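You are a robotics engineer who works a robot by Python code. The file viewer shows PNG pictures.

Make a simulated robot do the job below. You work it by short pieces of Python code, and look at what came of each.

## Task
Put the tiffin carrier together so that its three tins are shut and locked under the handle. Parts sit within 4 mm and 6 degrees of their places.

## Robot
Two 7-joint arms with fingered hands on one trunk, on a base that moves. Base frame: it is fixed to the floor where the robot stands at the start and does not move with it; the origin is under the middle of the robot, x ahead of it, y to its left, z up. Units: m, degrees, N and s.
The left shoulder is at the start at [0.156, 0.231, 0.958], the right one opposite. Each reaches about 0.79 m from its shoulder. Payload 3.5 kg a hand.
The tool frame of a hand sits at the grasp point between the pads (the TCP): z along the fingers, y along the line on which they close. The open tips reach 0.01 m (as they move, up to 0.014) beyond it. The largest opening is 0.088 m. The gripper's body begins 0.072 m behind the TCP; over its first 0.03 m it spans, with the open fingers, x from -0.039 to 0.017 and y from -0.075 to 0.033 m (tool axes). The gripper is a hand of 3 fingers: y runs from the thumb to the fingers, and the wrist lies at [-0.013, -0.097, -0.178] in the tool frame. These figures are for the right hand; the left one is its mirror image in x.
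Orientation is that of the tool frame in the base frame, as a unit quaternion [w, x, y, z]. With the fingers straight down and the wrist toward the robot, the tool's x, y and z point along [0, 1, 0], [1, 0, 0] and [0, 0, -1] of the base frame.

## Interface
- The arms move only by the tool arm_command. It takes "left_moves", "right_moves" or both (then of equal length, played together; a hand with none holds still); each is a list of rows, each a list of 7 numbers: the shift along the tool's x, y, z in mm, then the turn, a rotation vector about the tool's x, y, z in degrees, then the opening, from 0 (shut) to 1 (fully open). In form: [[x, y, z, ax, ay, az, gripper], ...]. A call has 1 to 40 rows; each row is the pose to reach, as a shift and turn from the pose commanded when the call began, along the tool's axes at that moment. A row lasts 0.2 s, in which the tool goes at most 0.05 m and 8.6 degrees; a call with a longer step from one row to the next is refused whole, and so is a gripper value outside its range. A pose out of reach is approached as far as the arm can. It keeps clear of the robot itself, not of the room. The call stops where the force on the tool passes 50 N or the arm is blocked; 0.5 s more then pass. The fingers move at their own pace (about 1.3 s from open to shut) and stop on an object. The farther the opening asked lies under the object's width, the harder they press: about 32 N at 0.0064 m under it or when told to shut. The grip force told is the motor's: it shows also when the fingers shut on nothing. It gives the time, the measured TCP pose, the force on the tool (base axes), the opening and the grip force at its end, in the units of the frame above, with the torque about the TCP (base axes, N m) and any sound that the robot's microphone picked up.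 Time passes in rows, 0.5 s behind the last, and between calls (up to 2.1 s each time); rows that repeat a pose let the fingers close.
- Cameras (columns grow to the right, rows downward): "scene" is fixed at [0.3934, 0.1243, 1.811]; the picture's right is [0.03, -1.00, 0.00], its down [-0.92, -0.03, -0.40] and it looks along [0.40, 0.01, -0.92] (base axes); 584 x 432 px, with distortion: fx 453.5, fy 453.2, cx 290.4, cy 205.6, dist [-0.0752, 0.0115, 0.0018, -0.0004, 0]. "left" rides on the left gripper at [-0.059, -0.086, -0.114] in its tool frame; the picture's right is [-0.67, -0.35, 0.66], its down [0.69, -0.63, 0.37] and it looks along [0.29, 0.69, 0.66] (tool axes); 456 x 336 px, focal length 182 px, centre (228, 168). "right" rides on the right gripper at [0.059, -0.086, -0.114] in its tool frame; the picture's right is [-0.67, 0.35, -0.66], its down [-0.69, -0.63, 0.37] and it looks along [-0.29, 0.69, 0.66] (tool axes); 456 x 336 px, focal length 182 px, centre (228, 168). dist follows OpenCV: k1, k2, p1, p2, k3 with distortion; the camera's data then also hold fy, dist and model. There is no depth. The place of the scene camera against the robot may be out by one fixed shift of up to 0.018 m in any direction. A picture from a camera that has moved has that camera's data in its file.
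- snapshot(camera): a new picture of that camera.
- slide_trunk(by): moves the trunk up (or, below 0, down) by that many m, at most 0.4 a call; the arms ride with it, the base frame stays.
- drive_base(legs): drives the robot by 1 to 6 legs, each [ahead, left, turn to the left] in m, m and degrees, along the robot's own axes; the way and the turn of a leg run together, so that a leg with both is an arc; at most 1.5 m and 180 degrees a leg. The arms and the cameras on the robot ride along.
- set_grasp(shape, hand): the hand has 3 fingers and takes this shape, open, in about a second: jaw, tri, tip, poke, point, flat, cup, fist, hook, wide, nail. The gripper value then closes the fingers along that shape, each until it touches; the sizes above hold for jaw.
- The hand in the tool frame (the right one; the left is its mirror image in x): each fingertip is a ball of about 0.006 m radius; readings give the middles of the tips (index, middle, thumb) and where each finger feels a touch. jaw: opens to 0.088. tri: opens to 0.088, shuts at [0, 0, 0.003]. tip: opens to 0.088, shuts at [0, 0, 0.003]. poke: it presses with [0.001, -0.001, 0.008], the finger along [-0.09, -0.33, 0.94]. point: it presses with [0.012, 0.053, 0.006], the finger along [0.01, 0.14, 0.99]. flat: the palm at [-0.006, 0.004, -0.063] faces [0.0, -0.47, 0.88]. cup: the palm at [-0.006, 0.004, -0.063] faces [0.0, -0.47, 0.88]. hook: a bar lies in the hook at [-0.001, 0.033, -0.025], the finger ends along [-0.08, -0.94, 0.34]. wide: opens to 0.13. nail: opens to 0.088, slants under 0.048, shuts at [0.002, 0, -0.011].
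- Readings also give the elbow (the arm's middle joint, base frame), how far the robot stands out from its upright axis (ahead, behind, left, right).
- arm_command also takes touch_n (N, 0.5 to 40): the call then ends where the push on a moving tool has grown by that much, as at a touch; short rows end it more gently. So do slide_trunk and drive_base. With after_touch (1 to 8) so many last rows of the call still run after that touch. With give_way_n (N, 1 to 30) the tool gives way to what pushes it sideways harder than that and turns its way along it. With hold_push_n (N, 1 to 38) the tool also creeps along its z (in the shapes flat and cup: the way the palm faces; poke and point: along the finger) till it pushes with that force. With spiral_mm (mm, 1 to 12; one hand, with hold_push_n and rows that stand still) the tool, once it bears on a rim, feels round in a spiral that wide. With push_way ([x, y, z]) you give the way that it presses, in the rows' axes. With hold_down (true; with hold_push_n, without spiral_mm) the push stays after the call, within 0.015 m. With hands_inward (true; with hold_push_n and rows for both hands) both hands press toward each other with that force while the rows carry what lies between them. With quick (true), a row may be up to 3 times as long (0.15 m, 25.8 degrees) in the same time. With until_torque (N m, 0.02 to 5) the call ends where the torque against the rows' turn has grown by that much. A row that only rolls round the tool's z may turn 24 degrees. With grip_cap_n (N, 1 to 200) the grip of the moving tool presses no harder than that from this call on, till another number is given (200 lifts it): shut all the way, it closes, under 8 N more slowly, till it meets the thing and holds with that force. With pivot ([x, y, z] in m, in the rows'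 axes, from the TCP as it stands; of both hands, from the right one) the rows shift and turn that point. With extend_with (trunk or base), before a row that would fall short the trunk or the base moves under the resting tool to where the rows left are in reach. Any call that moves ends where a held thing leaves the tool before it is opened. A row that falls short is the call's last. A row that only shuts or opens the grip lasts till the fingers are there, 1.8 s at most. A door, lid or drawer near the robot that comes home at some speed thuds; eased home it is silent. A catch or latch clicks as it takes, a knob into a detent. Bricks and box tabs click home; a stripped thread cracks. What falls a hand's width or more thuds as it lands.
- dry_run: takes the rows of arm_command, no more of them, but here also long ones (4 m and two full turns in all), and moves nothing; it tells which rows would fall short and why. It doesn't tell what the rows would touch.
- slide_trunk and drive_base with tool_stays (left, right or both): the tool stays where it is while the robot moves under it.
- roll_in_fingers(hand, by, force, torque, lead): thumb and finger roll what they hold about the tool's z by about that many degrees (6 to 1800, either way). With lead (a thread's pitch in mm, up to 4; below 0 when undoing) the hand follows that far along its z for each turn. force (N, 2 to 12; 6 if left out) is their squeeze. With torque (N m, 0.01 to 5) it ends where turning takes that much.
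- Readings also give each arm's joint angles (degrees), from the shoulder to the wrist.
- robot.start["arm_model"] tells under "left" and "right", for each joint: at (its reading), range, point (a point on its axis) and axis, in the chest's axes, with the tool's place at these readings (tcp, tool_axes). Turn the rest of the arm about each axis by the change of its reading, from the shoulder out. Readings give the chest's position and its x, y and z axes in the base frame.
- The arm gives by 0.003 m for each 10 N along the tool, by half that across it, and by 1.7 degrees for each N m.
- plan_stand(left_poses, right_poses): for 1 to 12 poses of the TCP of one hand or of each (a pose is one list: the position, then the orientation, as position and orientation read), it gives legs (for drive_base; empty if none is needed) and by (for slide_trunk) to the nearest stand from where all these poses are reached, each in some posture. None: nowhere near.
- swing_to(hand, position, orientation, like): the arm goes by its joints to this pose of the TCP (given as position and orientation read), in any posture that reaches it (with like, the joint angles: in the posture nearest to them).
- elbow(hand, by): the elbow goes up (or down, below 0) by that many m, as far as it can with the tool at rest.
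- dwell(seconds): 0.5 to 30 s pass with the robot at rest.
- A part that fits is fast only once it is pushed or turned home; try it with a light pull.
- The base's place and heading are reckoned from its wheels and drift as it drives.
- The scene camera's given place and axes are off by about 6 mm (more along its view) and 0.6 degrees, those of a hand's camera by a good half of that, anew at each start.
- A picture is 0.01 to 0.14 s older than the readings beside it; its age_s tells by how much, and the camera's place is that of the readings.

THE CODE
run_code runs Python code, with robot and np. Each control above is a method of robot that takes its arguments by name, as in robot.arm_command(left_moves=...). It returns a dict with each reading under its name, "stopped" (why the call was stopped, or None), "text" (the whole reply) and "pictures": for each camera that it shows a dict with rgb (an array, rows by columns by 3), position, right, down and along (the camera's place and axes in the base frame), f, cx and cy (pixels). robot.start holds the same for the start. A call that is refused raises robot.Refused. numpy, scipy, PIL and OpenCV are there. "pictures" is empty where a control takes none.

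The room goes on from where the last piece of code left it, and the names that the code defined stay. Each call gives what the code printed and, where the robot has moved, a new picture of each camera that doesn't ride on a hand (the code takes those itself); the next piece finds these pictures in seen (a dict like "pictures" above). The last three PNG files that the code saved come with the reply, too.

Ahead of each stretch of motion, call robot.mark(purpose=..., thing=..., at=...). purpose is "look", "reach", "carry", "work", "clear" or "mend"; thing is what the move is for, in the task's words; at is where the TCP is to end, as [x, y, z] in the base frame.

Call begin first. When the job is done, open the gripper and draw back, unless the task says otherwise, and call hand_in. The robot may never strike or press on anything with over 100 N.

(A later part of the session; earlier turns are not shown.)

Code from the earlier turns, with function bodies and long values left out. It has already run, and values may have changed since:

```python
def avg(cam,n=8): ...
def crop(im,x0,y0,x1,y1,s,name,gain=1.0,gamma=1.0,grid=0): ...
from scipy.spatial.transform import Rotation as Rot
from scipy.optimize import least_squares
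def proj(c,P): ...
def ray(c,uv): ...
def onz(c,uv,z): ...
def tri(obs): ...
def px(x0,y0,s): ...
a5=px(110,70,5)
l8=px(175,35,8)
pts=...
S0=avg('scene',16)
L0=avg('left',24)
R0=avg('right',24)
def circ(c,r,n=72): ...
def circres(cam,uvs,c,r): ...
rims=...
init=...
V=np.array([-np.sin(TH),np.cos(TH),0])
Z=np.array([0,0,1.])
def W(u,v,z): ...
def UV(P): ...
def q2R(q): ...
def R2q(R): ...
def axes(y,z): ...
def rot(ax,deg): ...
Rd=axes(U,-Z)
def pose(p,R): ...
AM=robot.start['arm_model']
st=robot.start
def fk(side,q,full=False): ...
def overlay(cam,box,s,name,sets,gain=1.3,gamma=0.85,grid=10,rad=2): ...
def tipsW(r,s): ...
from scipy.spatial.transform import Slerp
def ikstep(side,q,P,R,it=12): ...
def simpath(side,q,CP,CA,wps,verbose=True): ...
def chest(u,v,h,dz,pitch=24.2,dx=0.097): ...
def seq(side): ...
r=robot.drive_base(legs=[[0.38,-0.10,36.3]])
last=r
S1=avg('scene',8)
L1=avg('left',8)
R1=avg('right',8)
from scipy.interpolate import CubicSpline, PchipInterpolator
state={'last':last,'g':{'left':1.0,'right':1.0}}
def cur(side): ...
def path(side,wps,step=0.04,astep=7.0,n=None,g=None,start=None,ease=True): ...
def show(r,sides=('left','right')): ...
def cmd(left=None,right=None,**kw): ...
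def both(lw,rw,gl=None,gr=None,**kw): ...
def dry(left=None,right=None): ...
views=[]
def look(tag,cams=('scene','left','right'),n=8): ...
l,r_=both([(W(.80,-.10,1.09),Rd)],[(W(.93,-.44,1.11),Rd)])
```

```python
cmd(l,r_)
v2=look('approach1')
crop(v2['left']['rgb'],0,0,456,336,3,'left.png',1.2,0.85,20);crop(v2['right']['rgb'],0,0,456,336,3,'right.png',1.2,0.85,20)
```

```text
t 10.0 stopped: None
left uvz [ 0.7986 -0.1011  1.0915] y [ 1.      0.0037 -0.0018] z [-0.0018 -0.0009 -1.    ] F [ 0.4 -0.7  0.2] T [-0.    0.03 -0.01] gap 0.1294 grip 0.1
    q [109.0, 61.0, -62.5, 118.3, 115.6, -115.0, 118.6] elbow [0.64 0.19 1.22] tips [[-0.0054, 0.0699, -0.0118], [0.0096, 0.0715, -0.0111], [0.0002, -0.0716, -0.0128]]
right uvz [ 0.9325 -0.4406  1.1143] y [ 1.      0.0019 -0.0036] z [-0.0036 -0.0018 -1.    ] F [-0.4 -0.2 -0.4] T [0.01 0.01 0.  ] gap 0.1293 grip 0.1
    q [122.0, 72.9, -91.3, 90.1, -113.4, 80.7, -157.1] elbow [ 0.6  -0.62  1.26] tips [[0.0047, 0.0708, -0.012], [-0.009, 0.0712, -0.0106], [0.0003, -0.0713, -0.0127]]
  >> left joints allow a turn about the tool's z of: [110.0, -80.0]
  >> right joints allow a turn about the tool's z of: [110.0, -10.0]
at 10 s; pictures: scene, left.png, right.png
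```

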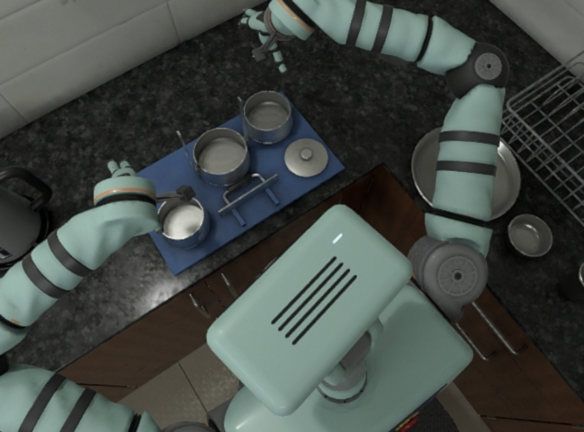

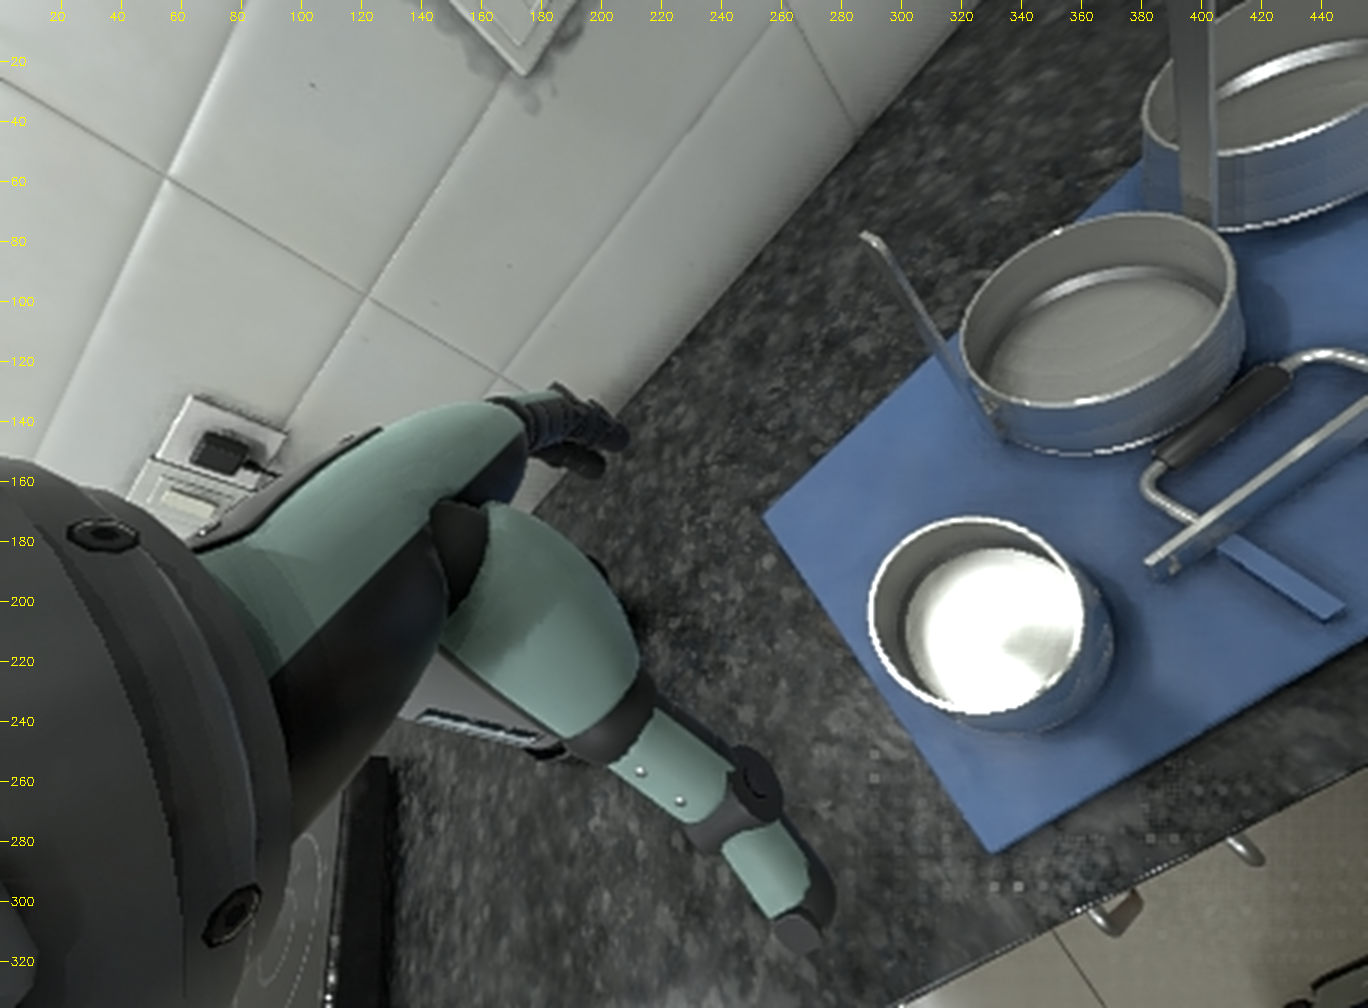

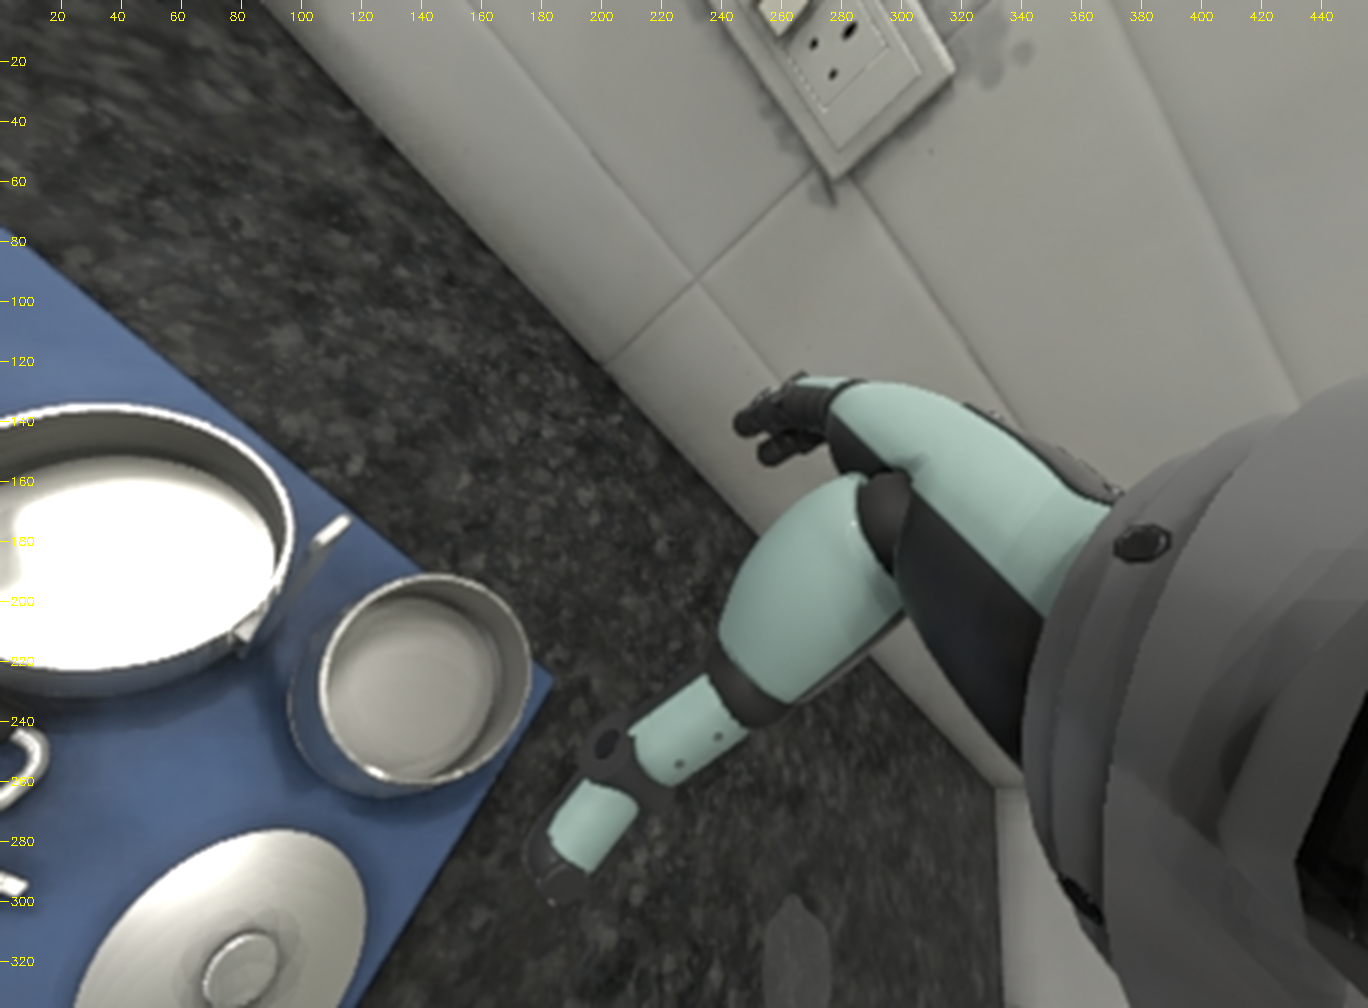

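```python
L2=v2['left'];R2=v2['right'];S2=v2['scene']
crop(L2['rgb'],276,0,456,215,6,'left.png',1.1,0.9,10)
crop(R2['rgb'],0,125,195,336,6,'right.png',1.0,1.0,10)
crop(R1['rgb'],25,130,220,300,7,'a.png',1.2,0.9,10)
```

```text
at 10 s; pictures: left.png, right.png, a.png
```

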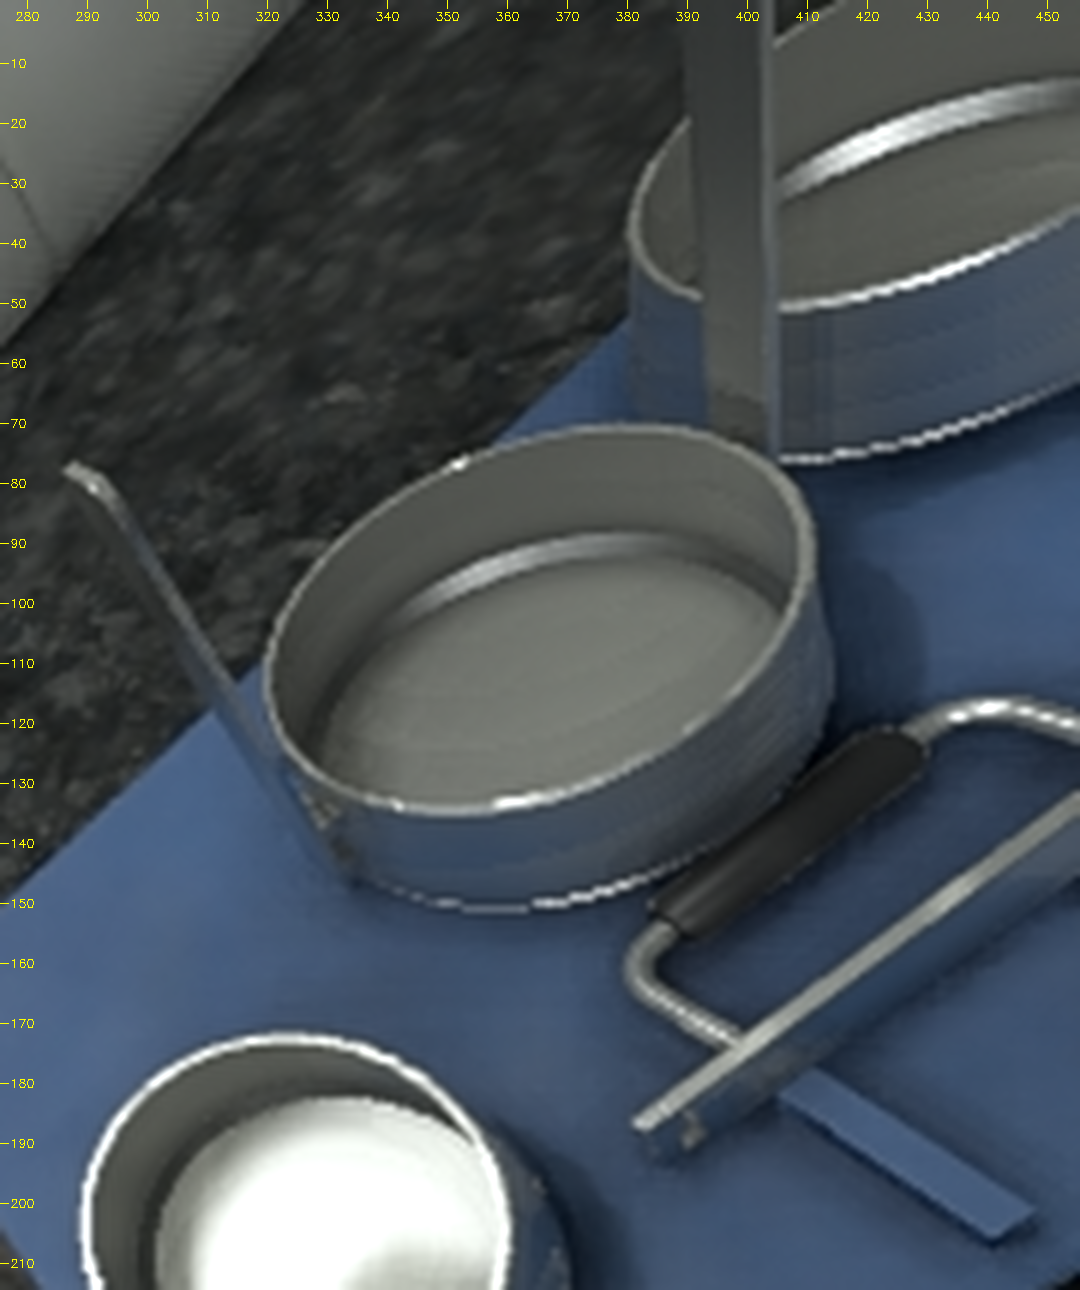

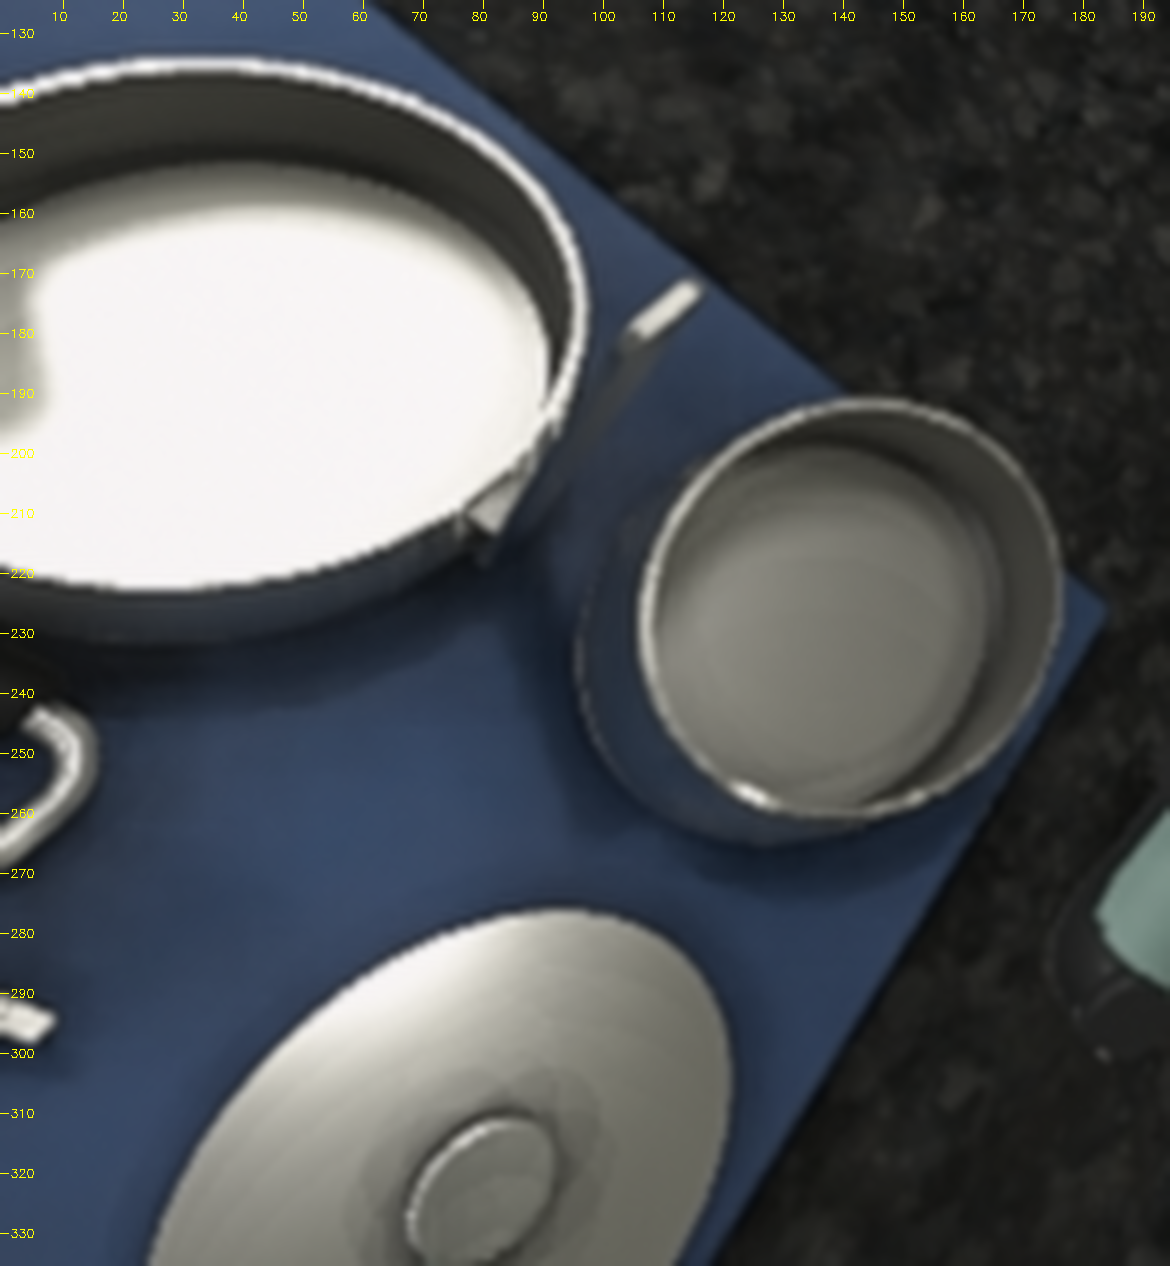

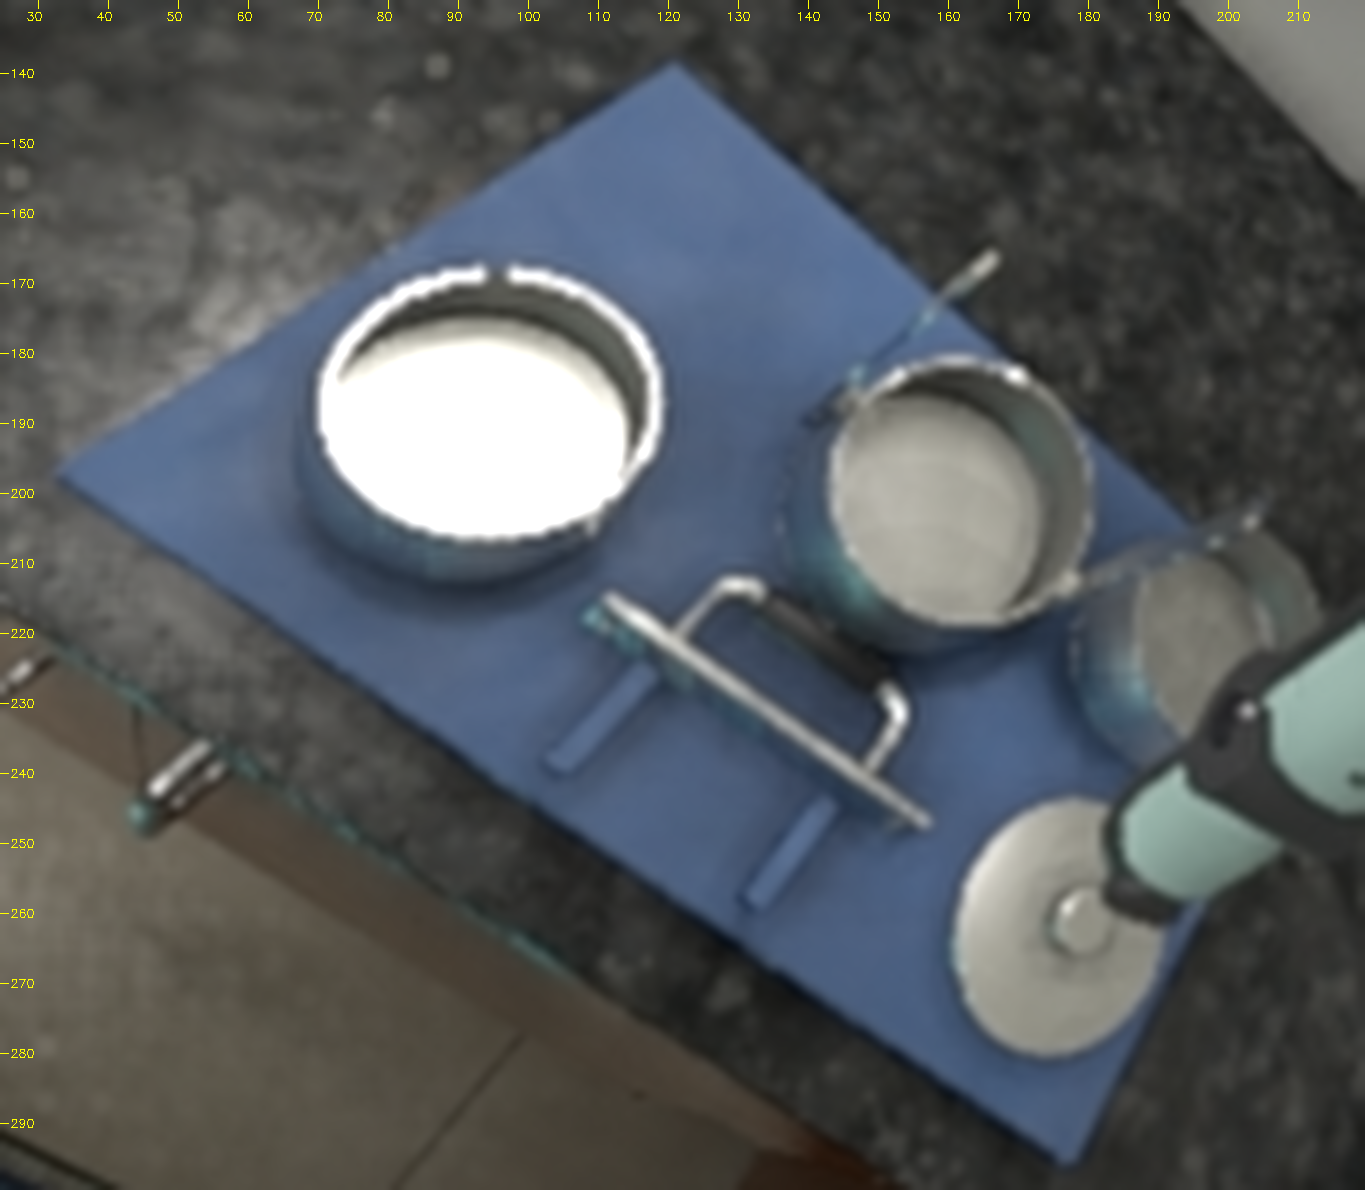

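```python
l6=px(276,0,6);r6=px(0,125,6);r1=px(25,130,7);f3=px(0,0,3);f2=px(0,0,2)
for c,s in ((L0,'left'),(R0,'right')): c['side']=s;c['old']=True
S0['side']='scene'
def M(f,L): return np.array([f(*p) for p in L])
PO=[] # (name,cam,uv,sigma)
for k in ('matFL','matFR'):
    for c,uv in pts[k]: PO.append((k,c,uv,0.8))
PO+=[('matBL',S0,a5(50,568),.6),('matBR',S0,px(230,80,11)(568,118),.8),
('matBL',R1,r1(676,61),.6),('matFL',R1,r1(56,473),.6),('matFR',R1,r1(1072,1166),.8),
('matBL',L2,f3(762,516),.6),('matFL',L2,f3(992,853),.6),('matBR',R2,r6(1108,607),.6),
('matBL',L1,f2(670,257),.8),('matFL',L1,f2(884,395),.8),
('upL',S0,px(168,120,13)(138,170),.7),('upL',L2,l6(87,480),.7),('upL',R1,r1(980,268),.7),('upL',L1,f2(865,31),1.),
('upR',S0,px(230,80,11)(110,210),.7),('upR',R2,r6(664,311),.7),('upR',L0,l8(217,143),.8),('upR',R1,r1(1250,518),1.2),
('plateL',S0,px(205,160,14)(188,724),.6),('plateL',L2,l6(638,1126),.6),('plateL',R1,r1(604,597),.6),
('plateR',S0,px(205,160,14)(1012,200),.6),('plateR',R2,r6(46,1030),.8),('plateR',R1,r1(930,825),.6)]
CO=[]
for k,o in rims.items():
    for c,u in o: CO.append((k,c,np.array(u),0.6))
CO+=[('base',L2,M(l6,[(268,680),(290,612),(360,530),(460,462),(550,433),(630,428),(720,443),(785,485),(808,550),(790,620),(735,690),(630,765),(510,802),(400,806),(320,780),(278,730)]),.5),
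('tinR',L2,M(l6,[(633,235),(650,175),(685,125),(790,32),(650,278),(690,297),(800,305),(880,291),(960,266),(1050,228)]),.6),
('tinL',L2,np.r_[M(l6,[(87,1220),(105,1145),(160,1078),(230,1046),(290,1039),(370,1055),(440,1100),(490,1160)]),M(f3,[(885,668),(925,701),(975,713)])],.5),
('base',R2,M(r6,[(10,97),(100,73),(200,65),(300,71),(400,97),(490,145),(555,215),(581,300),(570,380),(540,440)]),.5),
('tinR',R2,M(r6,[(646,620),(662,535),(710,465),(790,416),(870,403),(950,420),(1020,475),(1056,555),(1055,640),(1015,730),(920,796),(840,816),(750,793),(680,735),(652,680)]),.5),
('lid',R2,M(r6,[(148,1255),(185,1160),(260,1060),(350,980),(450,928),(560,908),(650,928),(712,985),(733,1070),(720,1160),(685,1245)]),.5),
('knob',R2,M(r6,[(410,1220),(425,1170),(465,1132),(505,1118),(545,1133),(556,1170),(540,1215),(500,1252),(425,1255)]),.6),
('knob',R1,M(r1,[(1058,920),(1068,897),(1090,890),(1108,925),(1100,945),(1082,952),(1064,942)]),.6),
('knob',S0,M(px(230,80,11),[(783,808),(800,772),(842,756),(885,772),(901,810),(885,850),(842,868),(800,850)]),.5),
('base',R1,M(r1,[(833,480),(850,410),(895,376),(955,361),(1017,375),(1065,420),(1089,490),(1080,560),(1030,612),(975,623),(905,603),(855,555)]),.5),
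('tinL',R1,M(r1,[(325,400),(350,340),(410,292),(470,274),(530,274),(600,305),(645,355),(656,405),(635,465)]),.5),
('lid',R1,M(r1,[(952,945),(968,875),(1010,820),(1070,798),(1155,960),(1120,1020),(1050,1056),(985,1030),(960,990)]),.5)]
def corr(c,cal):
    d=dict(c);s=c['side'];x=cal[s]
    A=np.stack([c['right'],c['down'],c['along']],1).astype(float)
    u_,_,vt=np.linalg.svd(A);A=u_@vt
    p=np.array(c['position'])+A@x[:3];A=A@Rot.from_rotvec(x[3:6]).as_matrix()
    if c.get('old') or s=='scene':
        o=cal['odo'];Ro=Rot.from_rotvec([0,0,o[2]]).as_matrix();c0=np.array([.37,.02,0])
        p=Ro@(p-c0)+c0+np.array([o[0],o[1],0]);A=Ro@A
    d['position']=p;d['right'],d['down'],d['along']=A.T
    return d
def circres(cam,uvs,c,r):
    out=[]
    # back-project on the circle's plane to find the nearest angle, then measure the pixel distance along the normal
    uvs=np.asarray(uvs,float)
    x=(uvs[:,0]-cam['cx'])/cam['f'];y=(uvs[:,1]-cam['cy'])/cam.get('fy',cam['f'])
    D=x[:,None]*cam['right']+y[:,None]*cam['down']+cam['along'];o=np.array(cam['position'])
    Q=o+D*((c[2]-o[2])/D[:,2])[:,None];t=np.arctan2(Q[:,1]-c[1],Q[:,0]-c[0])
    f=lambda t:proj(cam,np.stack([c[0]+r*np.cos(t),c[1]+r*np.sin(t),np.full(len(t),c[2])],1))
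    for i in range(3):
        P=f(t);T=(f(t+1e-3)-P)/1e-3;t=t+np.clip(((uvs-P)*T).sum(1)/(T*T).sum(1),-.3,.3)
    P=f(t);T=(f(t+1e-3)-P);T/=np.linalg.norm(T,axis=1)[:,None]
    return (uvs-P)[:,0]*-T[:,1]+(uvs-P)[:,1]*T[:,0]
X={'left':np.zeros(6),'right':np.zeros(6),'scene':np.zeros(6),'odo':np.zeros(3)}
for k in set(p[0] for p in PO): X[k]=tri([(c,uv) for n,c,uv,s in PO if n==k])[0]
for k,v in init.items(): X[k]=np.array(v,float)
X['knob']=np.array([.935,.104,.87,.012])
TO=[] # fingertip observations (cam, world point, uv, sigma)
def BA(verbose=True):
    keys=list(X);sz=[len(X[k]) for k in keys];ix=np.r_[0,np.cumsum(sz)]
    def res(x,det=False):
        x_={k:x[ix[i]:ix[i+1]] for i,k in enumerate(keys)};cc={}
        def C(c):
            if id(c) not in cc: cc[id(c)]=corr(c,x_)
            return cc[id(c)]
        out=[];nm=[]
        for n,c,uv,s in PO: out.append((proj(C(c),x_[n])[0]-uv)/s);nm.append((n,c['side']))
        for n,c,uv,s in CO: out.append(circres(C(c),uv,x_[n][:3],x_[n][3])/s/np.sqrt(max(1,len(uv)/6)));nm.append((n,c['side']))
        for c,P,uv,s in TO: out.append((proj(C(c),P)[0]-uv)/s);nm.append(('tip',c['side']))
        for s in('left','right'): out.append(x_[s]/np.r_[[.002]*3,[.004]*3]);nm.append((s,'prior'))
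        out.append(x_['scene']/np.r_[[.01]*3,[.008]*3]);out.append(x_['odo']/[.01,.01,.015]);nm+=[('scene','prior'),('odo','prior')]
        zs=np.array([x_[k][2] for k in('matFL','matFR','matBL','matBR')]);out.append((zs-zs.mean())/.0005);nm.append(('flat',''))
        out.append(np.array([(x_['upL'][2]-x_['upR'][2])/.0005]));nm.append(('up',''))
        if det: return list(zip(nm,out))
        return np.concatenate(out)
    s=least_squares(res,np.concatenate([X[k] for k in keys]),x_scale=0.001,loss='soft_l1',f_scale=1.5)
    sd=np.sqrt(np.diag(np.linalg.pinv(s.jac.T@s.jac)))
    for i,k in enumerate(keys):
        X[k]=s.x[ix[i]:ix[i+1]]
        if verbose: print(k, X[k] if k in('left','right','scene','odo') else np.r_[UV(X[k][:3]),X[k][3:]],'sd',np.round(sd[ix[i]:ix[i+1]]*1000,1))
    if verbose: print('large:',[(n,np.round(np.abs(r).max(),1)) for n,r in res(s.x,True) if np.abs(r).max()>1.3],'rms',np.sqrt(np.mean(s.fun**2)))
BA()
```

```text
Traceback (most recent call last):
  File "code13", line 76, in BA
    s=least_squares(res,np.concatenate([X[k] for k in keys]),x_scale=0.001,loss='soft_l1',f_scale=1.5)
  File "code13", line 67, in res
    for n,c,uv,s in PO: out.append((proj(C(c),x_[n])[0]-uv)/s);nm.append((n,c['side']))
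                                         ~^^^
  File "code13", line 64, in C
    if id(c) not in cc: cc[id(c)]=corr(c,x_)
                                  ~~~~^^^^^^
  File "code13", line 33, in corr
    d=dict(c);s=c['side'];x=cal[s]
                ~^^^^^^^^
KeyError: 'side'
at 10 s; pictures: none, as the robot has not moved
```

```python
def fix(c):
    if 'side' in c: return c
    for d in (S0,L0,R0):
        if np.allclose(d['position'],c['position']): return d
PO=[(n,fix(c),u,s) for n,c,u,s in PO];CO=[(n,fix(c),u,s) for n,c,u,s in CO]
BA()
def tipsC(c,r=None):
    p,R=c['tcp'];return p+np.array((r or state['last'])[c['side']+'_fingertips'])@R.T
overlay(corr(L2,X),(165,115,295,330),5,'left.png',[tipsC(L2)],1.8,0.8)
overlay(corr(R2,X),(160,110,290,315),5,'right.png',[tipsC(R2)],1.8,0.8)
overlay(corr(S2,X),(225,0,315,85),10,'a.png',[tipsC(R2)],1.5,0.8)
```

```text
left [-0.0007 -0.0009  0.0028  0.0008  0.0016 -0.0024] sd [1.7 1.7 2.4 2.3 2.2 2.2]
right [-0.      0.0022 -0.0041 -0.0003  0.0031 -0.0008] sd [1.6 1.8 2.5 1.2 2.1 2.2]
scene [ 0.0001 -0.0063  0.0201 -0.0038 -0.0019  0.0046] sd [4.8 5.2 3.4 4.7 4.5 4.2]
odo [-0.0072  0.0057  0.0013] sd [2.2 2.6 3.8]
plateL [ 0.8024 -0.2149  0.8788] sd [3.1 2.1 7.7]
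matBL [ 1.0115 -0.0639  0.8476] sd [2.5 2.7 2.8]
plateR [ 0.8056 -0.3733  0.8764] sd [2.  2.  3.3]
upR [ 0.9156 -0.3623  1.044 ] sd [2.1 2.  2.5]
matFL [ 0.7431 -0.0634  0.8476] sd [2.1 2.2 2.8]
upL [ 0.9162 -0.2223  1.044 ] sd [2.3 2.1 2.5]
matBR [ 1.0104 -0.5232  0.8476] sd [2.7 2.3 2.8]
matFR [ 0.7414 -0.5216  0.8477] sd [2.8 2.3 2.8]
base [ 0.9169 -0.2928  0.9055  0.0595] sd [2.  2.  2.4 0.3]
tinL [ 0.8266 -0.1394  0.9065  0.0495] sd [2.1 2.1 2.6 0.3]
tinR [ 0.9463 -0.4407  0.9055  0.055 ] sd [2.1 2.  2.6 0.4]
lid [ 0.8125 -0.4594  0.8564  0.0519] sd [2.  2.  2.7 0.3]
knob [ 0.812  -0.4598  0.8735  0.0126] sd [2.  2.  3.  0.3]
large: [(('matFL', 'right'), np.float64(1.7)), (('base', 'right'), np.float64(1.5)), (('base', 'right'), np.float64(1.3)), (('left', 'prior'), np.float64(1.4)), (('right', 'prior'), np.float64(2.1)), (('scene', 'prior'), np.float64(2.0))] rms 0.4786230656308504
Traceback (most recent call last):
  File "code14", line 12, in <module>
    overlay(corr(S2,X),(225,0,315,85),10,'a.png',[tipsC(R2)],1.5,0.8)
            ~~~~^^^^^^
  File "code13", line 33, in corr
    d=dict(c);s=c['side'];x=cal[s]
                ~^^^^^^^^
KeyError: 'side'
at 10 s; pictures: left.png, right.png
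```

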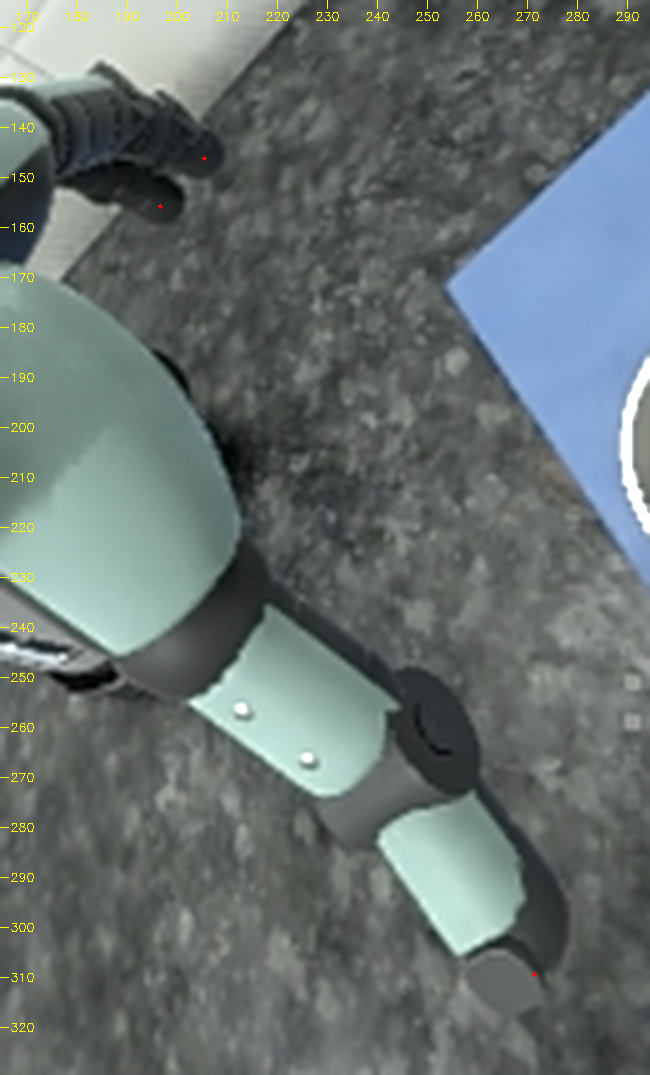

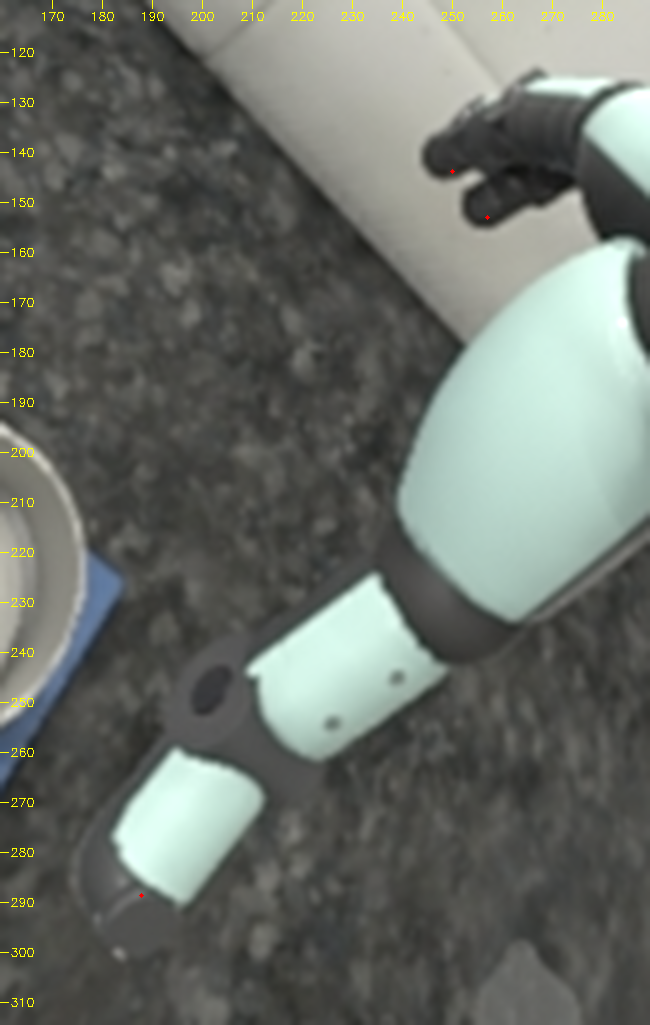

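```python
S2['side']='scene'
cl=px(165,115,5);cr=px(160,110,5)
tl=tipsC(L2);tr=tipsC(R2)
TO=[(L2,tl[0],cl(202,153),.6),(L2,tl[1],cl(163,201),.6),(R2,tr[0],cr(444,156),.6),(R2,tr[1],cr(485,205),.6)]
# points on the hand that both cameras see, mirrored
HP={'s1':(cl(241,709),cr(397,677),.085),'s2':(cl(309,759),cr(333,723),.09),'c1':(cl(378,845),cr(265,797),.092),'c2':(cl(460,954),cr(182,902),.097),'c3':(cl(192,703),cr(450,675),.08)}
for k,(a,b,d) in HP.items():
    o,dd=ray(R2,b);p,R=R2['tcp'];X['h'+k]=R.T@(o+dd*d-p)
H0={k:X['h'+k].copy() for k in HP}
def BA(verbose=True):
    keys=list(X);sz=[len(X[k]) for k in keys];ix=np.r_[0,np.cumsum(sz)]
    def res(x,det=False):
        x_={k:x[ix[i]:ix[i+1]] for i,k in enumerate(keys)};cc={}
        def C(c):
            if id(c) not in cc: cc[id(c)]=corr(c,x_)
            return cc[id(c)]
        out=[];nm=[]
        for n,c,uv,s in PO: out.append((proj(C(c),x_[n])[0]-uv)/s);nm.append((n,c['side']))
        for n,c,uv,s in CO: out.append(circres(C(c),uv,x_[n][:3],x_[n][3])/s/np.sqrt(max(1,len(uv)/6)));nm.append((n,c['side']))
        for c,P,uv,s in TO: out.append((proj(C(c),P)[0]-uv)/s);nm.append(('tip',c['side']))
        for k,(a,b,d) in HP.items():
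            h=x_['h'+k]
            out.append(np.r_[proj(C(L2),L2['tcp'][0]+L2['tcp'][1]@(h*[-1,1,1]))[0]-a,proj(C(R2),R2['tcp'][0]+R2['tcp'][1]@h)[0]-b,(h-H0[k])/.008]/1.0);nm.append((k,''))
        for s in('left','right'): out.append(x_[s]/np.r_[[.003]*3,[.005]*3]);nm.append((s,'prior'))
        out.append(x_['scene']/np.r_[[.01,.01,.016],[.008]*3]);out.append(x_['odo']/[.01,.01,.015]);nm+=[('scene','prior'),('odo','prior')]
        zs=np.array([x_[k][2] for k in('matFL','matFR','matBL','matBR')]);out.append((zs-zs.mean())/.0005);nm.append(('flat',''))
        out.append(np.array([(x_['upL'][2]-x_['upR'][2])/.0005,(x_['plateL'][2]-x_['plateR'][2])/.0005]));nm.append(('up',''))
        if det: return list(zip(nm,out))
        return np.concatenate(out)
    s=least_squares(res,np.concatenate([X[k] for k in keys]),x_scale=0.001,loss='soft_l1',f_scale=1.5)
    sd=np.sqrt(np.diag(np.linalg.pinv(s.jac.T@s.jac)))
    for i,k in enumerate(keys):
        X[k]=s.x[ix[i]:ix[i+1]]
        if verbose and k[1:] not in HP: print(k, X[k] if k in('left','right','scene','odo') else np.r_[UV(X[k][:3]),X[k][3:]],'sd',np.round(sd[ix[i]:ix[i+1]]*1000,1))
    if verbose: print('large:',[(n,float(np.round(np.abs(r).max(),1))) for n,r in res(s.x,True) if np.abs(r).max()>1.3],'rms',np.sqrt(np.mean(s.fun**2)))
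BA()
def look(tag,cams=('scene','left','right'),n=8):
    out={}
    for c in cams:
        out[c]=avg(c,n);out[c]['side']=c
        if c!='scene': out[c]['tcp']=cur(c);out[c]['tips']=np.array(state['last'][c+'_fingertips'])
    views.append((tag,out));return out
overlay(corr(S2,X),(225,0,315,85),10,'a.png',[tipsC(R2)],1.5,0.8)
def cyl(k,rb,zb): return circ([X[k][0],X[k][1],zb],rb,60)
overlay(corr(R2,X),(60,160,200,290),8,'right.png',[circ(X['tinR'][:3],X['tinR'][3],60),cyl('tinR',.0615,.856),cyl('tinR',.0615,.848)],2.0,0.8,rad=1)
overlay(corr(L2,X),(276,0,456,260),5,'left.png',[np.vstack([circ(X[k][:3],X[k][3],60) for k in('base','tinR','tinL')]),np.vstack([cyl('tinR',.0615,.856),cyl('tinL',.056,.856),cyl('base',.066,.85)])],1.6,0.8,rad=1)
```

```text
left [-0.0001  0.001  -0.0005 -0.      0.0003 -0.003 ] sd [0.6 0.7 1.7 2.3 2.3 2. ]
right [ 0.0015  0.0034 -0.0043 -0.0011 -0.0012 -0.0002] sd [0.6 0.8 1.7 1.2 1.7 2.1]
scene [ 0.0011 -0.0057  0.0169 -0.0041 -0.0029  0.0049] sd [4.7 5.1 2.7 4.7 4.5 4.2]
odo [-0.0078  0.0028  0.0032] sd [2.  2.3 3.9]
plateL [ 0.8006 -0.2154  0.8751] sd [1.5 1.3 2.8]
matBL [ 1.0093 -0.0632  0.8473] sd [1.8 2.1 2.2]
plateR [ 0.8039 -0.3741  0.8751] sd [1.3 1.2 2.7]
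upR [ 0.9148 -0.3634  1.044 ] sd [1.5 1.2 1.7]
matFL [ 0.7399 -0.0631  0.8473] sd [1.3 1.5 2.2]
upL [ 0.9141 -0.2225  1.044 ] sd [1.8 1.3 1.7]
matBR [ 1.0089 -0.5238  0.8473] sd [2.2 1.5 2.3]
matFR [ 0.739  -0.5222  0.8473] sd [2.3 1.6 2.2]
base [ 0.9154 -0.2932  0.9045  0.06  ] sd [1.3 1.2 1.6 0.3]
tinL [ 0.8242 -0.1392  0.9056  0.0497] sd [1.3 1.4 2.  0.3]
tinR [ 0.9452 -0.4417  0.9043  0.0551] sd [1.5 1.  1.8 0.3]
lid [ 0.8109 -0.4605  0.8549  0.0521] sd [1.3 1.  2.  0.3]
knob [ 0.8104 -0.461   0.8717  0.0127] sd [1.3 1.  2.4 0.3]
large: [(('matFL', 'right'), 1.6), (('base', 'right'), 1.9), (('tinL', 'left'), 1.4), (('tip', 'right'), 2.9), (('tip', 'right'), 2.1), (('right', 'prior'), 1.4)] rms 0.5578369260780556
at 10 s; pictures: a.png, right.png, left.png
```

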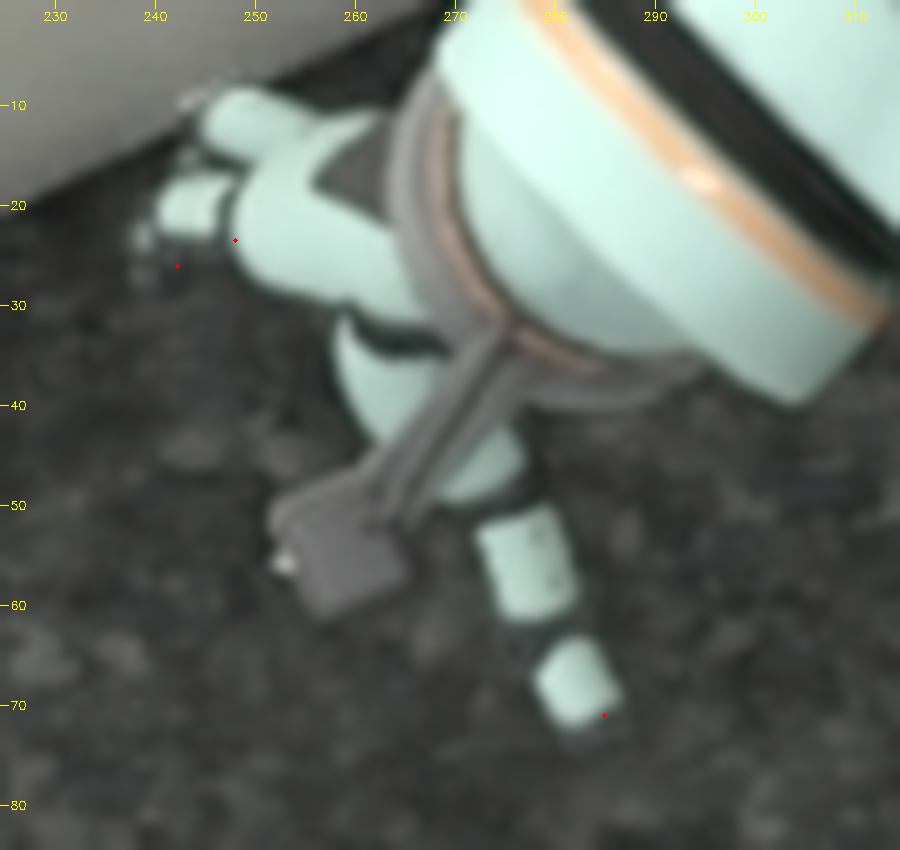

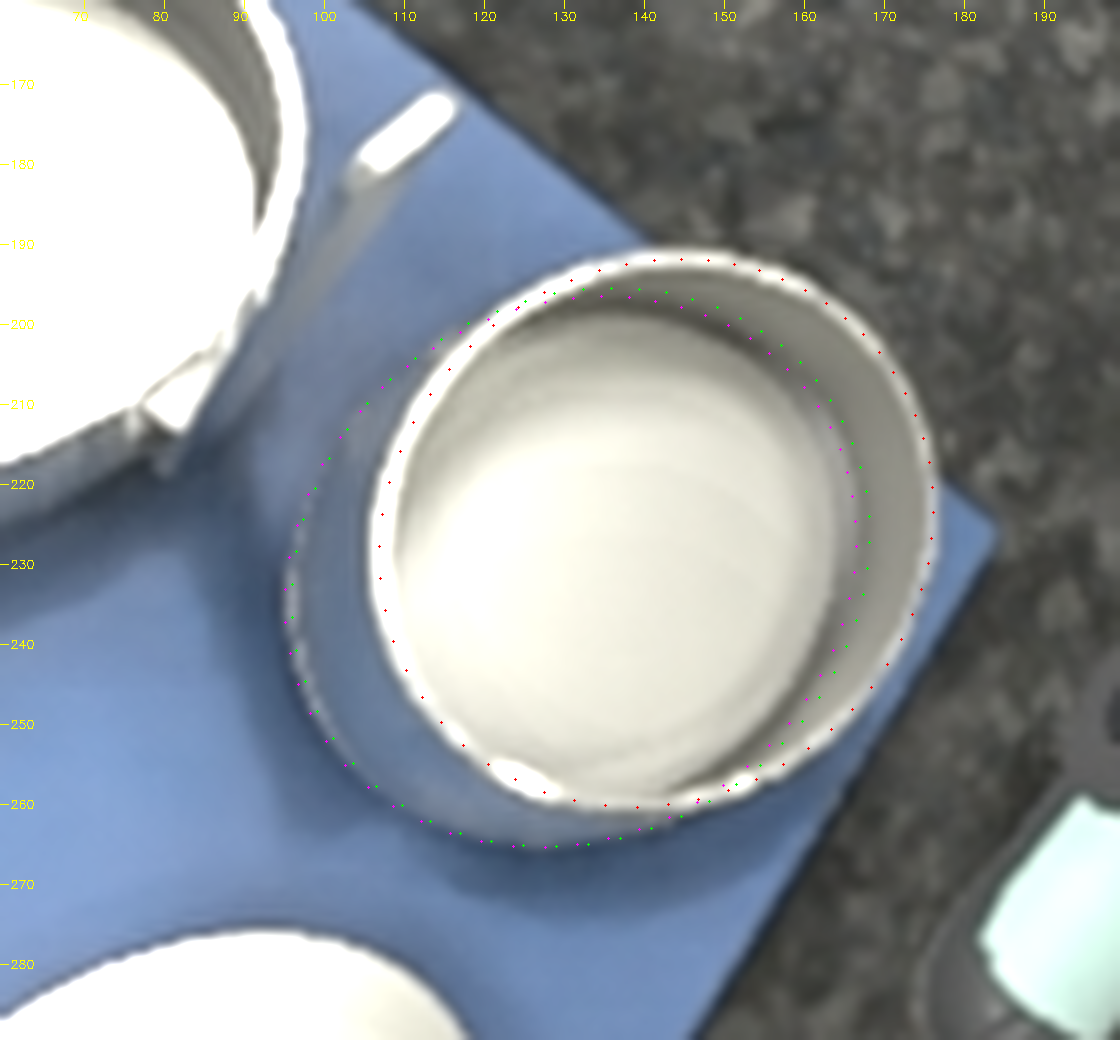

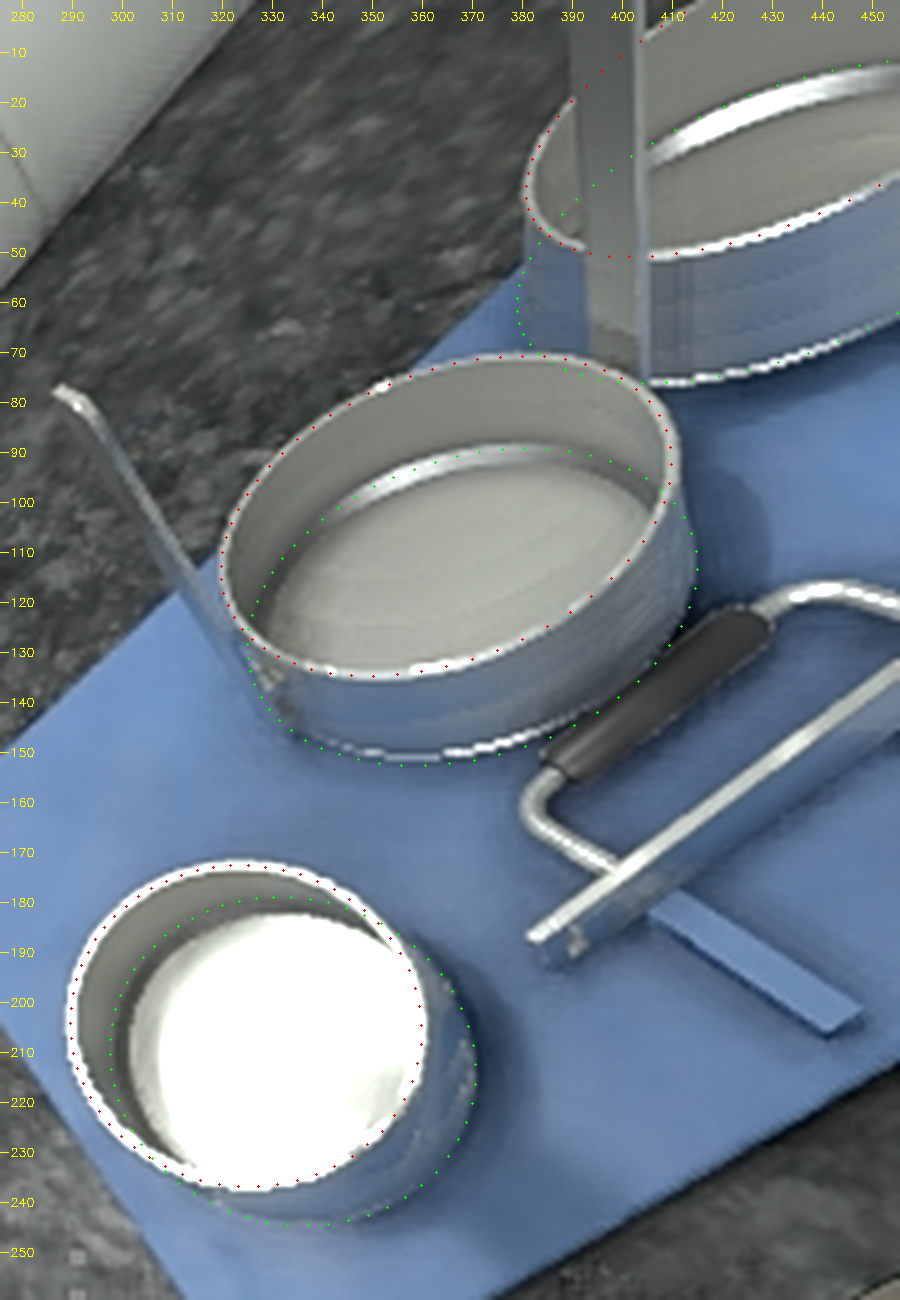

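```python
tR=X['tinR'][:3].copy()
robot.mark(purpose='reach',thing='middle tin',at=[tR[0],tR[1],0.881])
tgt=np.array([tR[0],tR[1],0.915])
rows=path('right',[(tgt+[0,0,0.08],Rd),(tgt,Rd)],step=0.035)
cmd(right=rows)
v3=look('preR')
R3=v3['right']
overlay(corr(R3,X),(0,0,456,336),3,'right.png',[np.vstack([circ(X[k][:3],X[k][3],60) for k in('base','tinR')]),tipsC(R3)],1.3,0.8,20,rad=1)
overlay(corr(v3['left'],X),(276,0,456,260),5,'left.png',[np.vstack([circ(X[k][:3],X[k][3],60) for k in('base','tinR')]),tipsC(R3)],1.5,0.8,rad=1)
overlay(corr(v3['scene'],X),(215,50,345,180),8,'a.png',[circ(X['tinR'][:3],X['tinR'][3],60),tipsC(R3)],1.5,0.8,rad=2)
```

```text
t 12.0 stopped: None
right uvz [ 0.9415 -0.4402  0.913 ] y [ 1.      0.0019 -0.0036] z [-0.0036 -0.0018 -1.    ] F [-0.9 -0.2  0.2] T [ 0.01  0.03 -0.03] gap 0.1293 grip 0.1
    q [99.6, 69.3, -93.9, 97.2, -129.9, 59.7, -132.6] elbow [ 0.63 -0.63  1.17] tips [[0.0047, 0.0708, -0.012], [-0.009, 0.0712, -0.0106], [0.0003, -0.0713, -0.0127]]
  >> right joints allow a turn about the tool's z of: [130.0, -20.0]
at 12 s; pictures: scene, right.png, left.png, a.png
```

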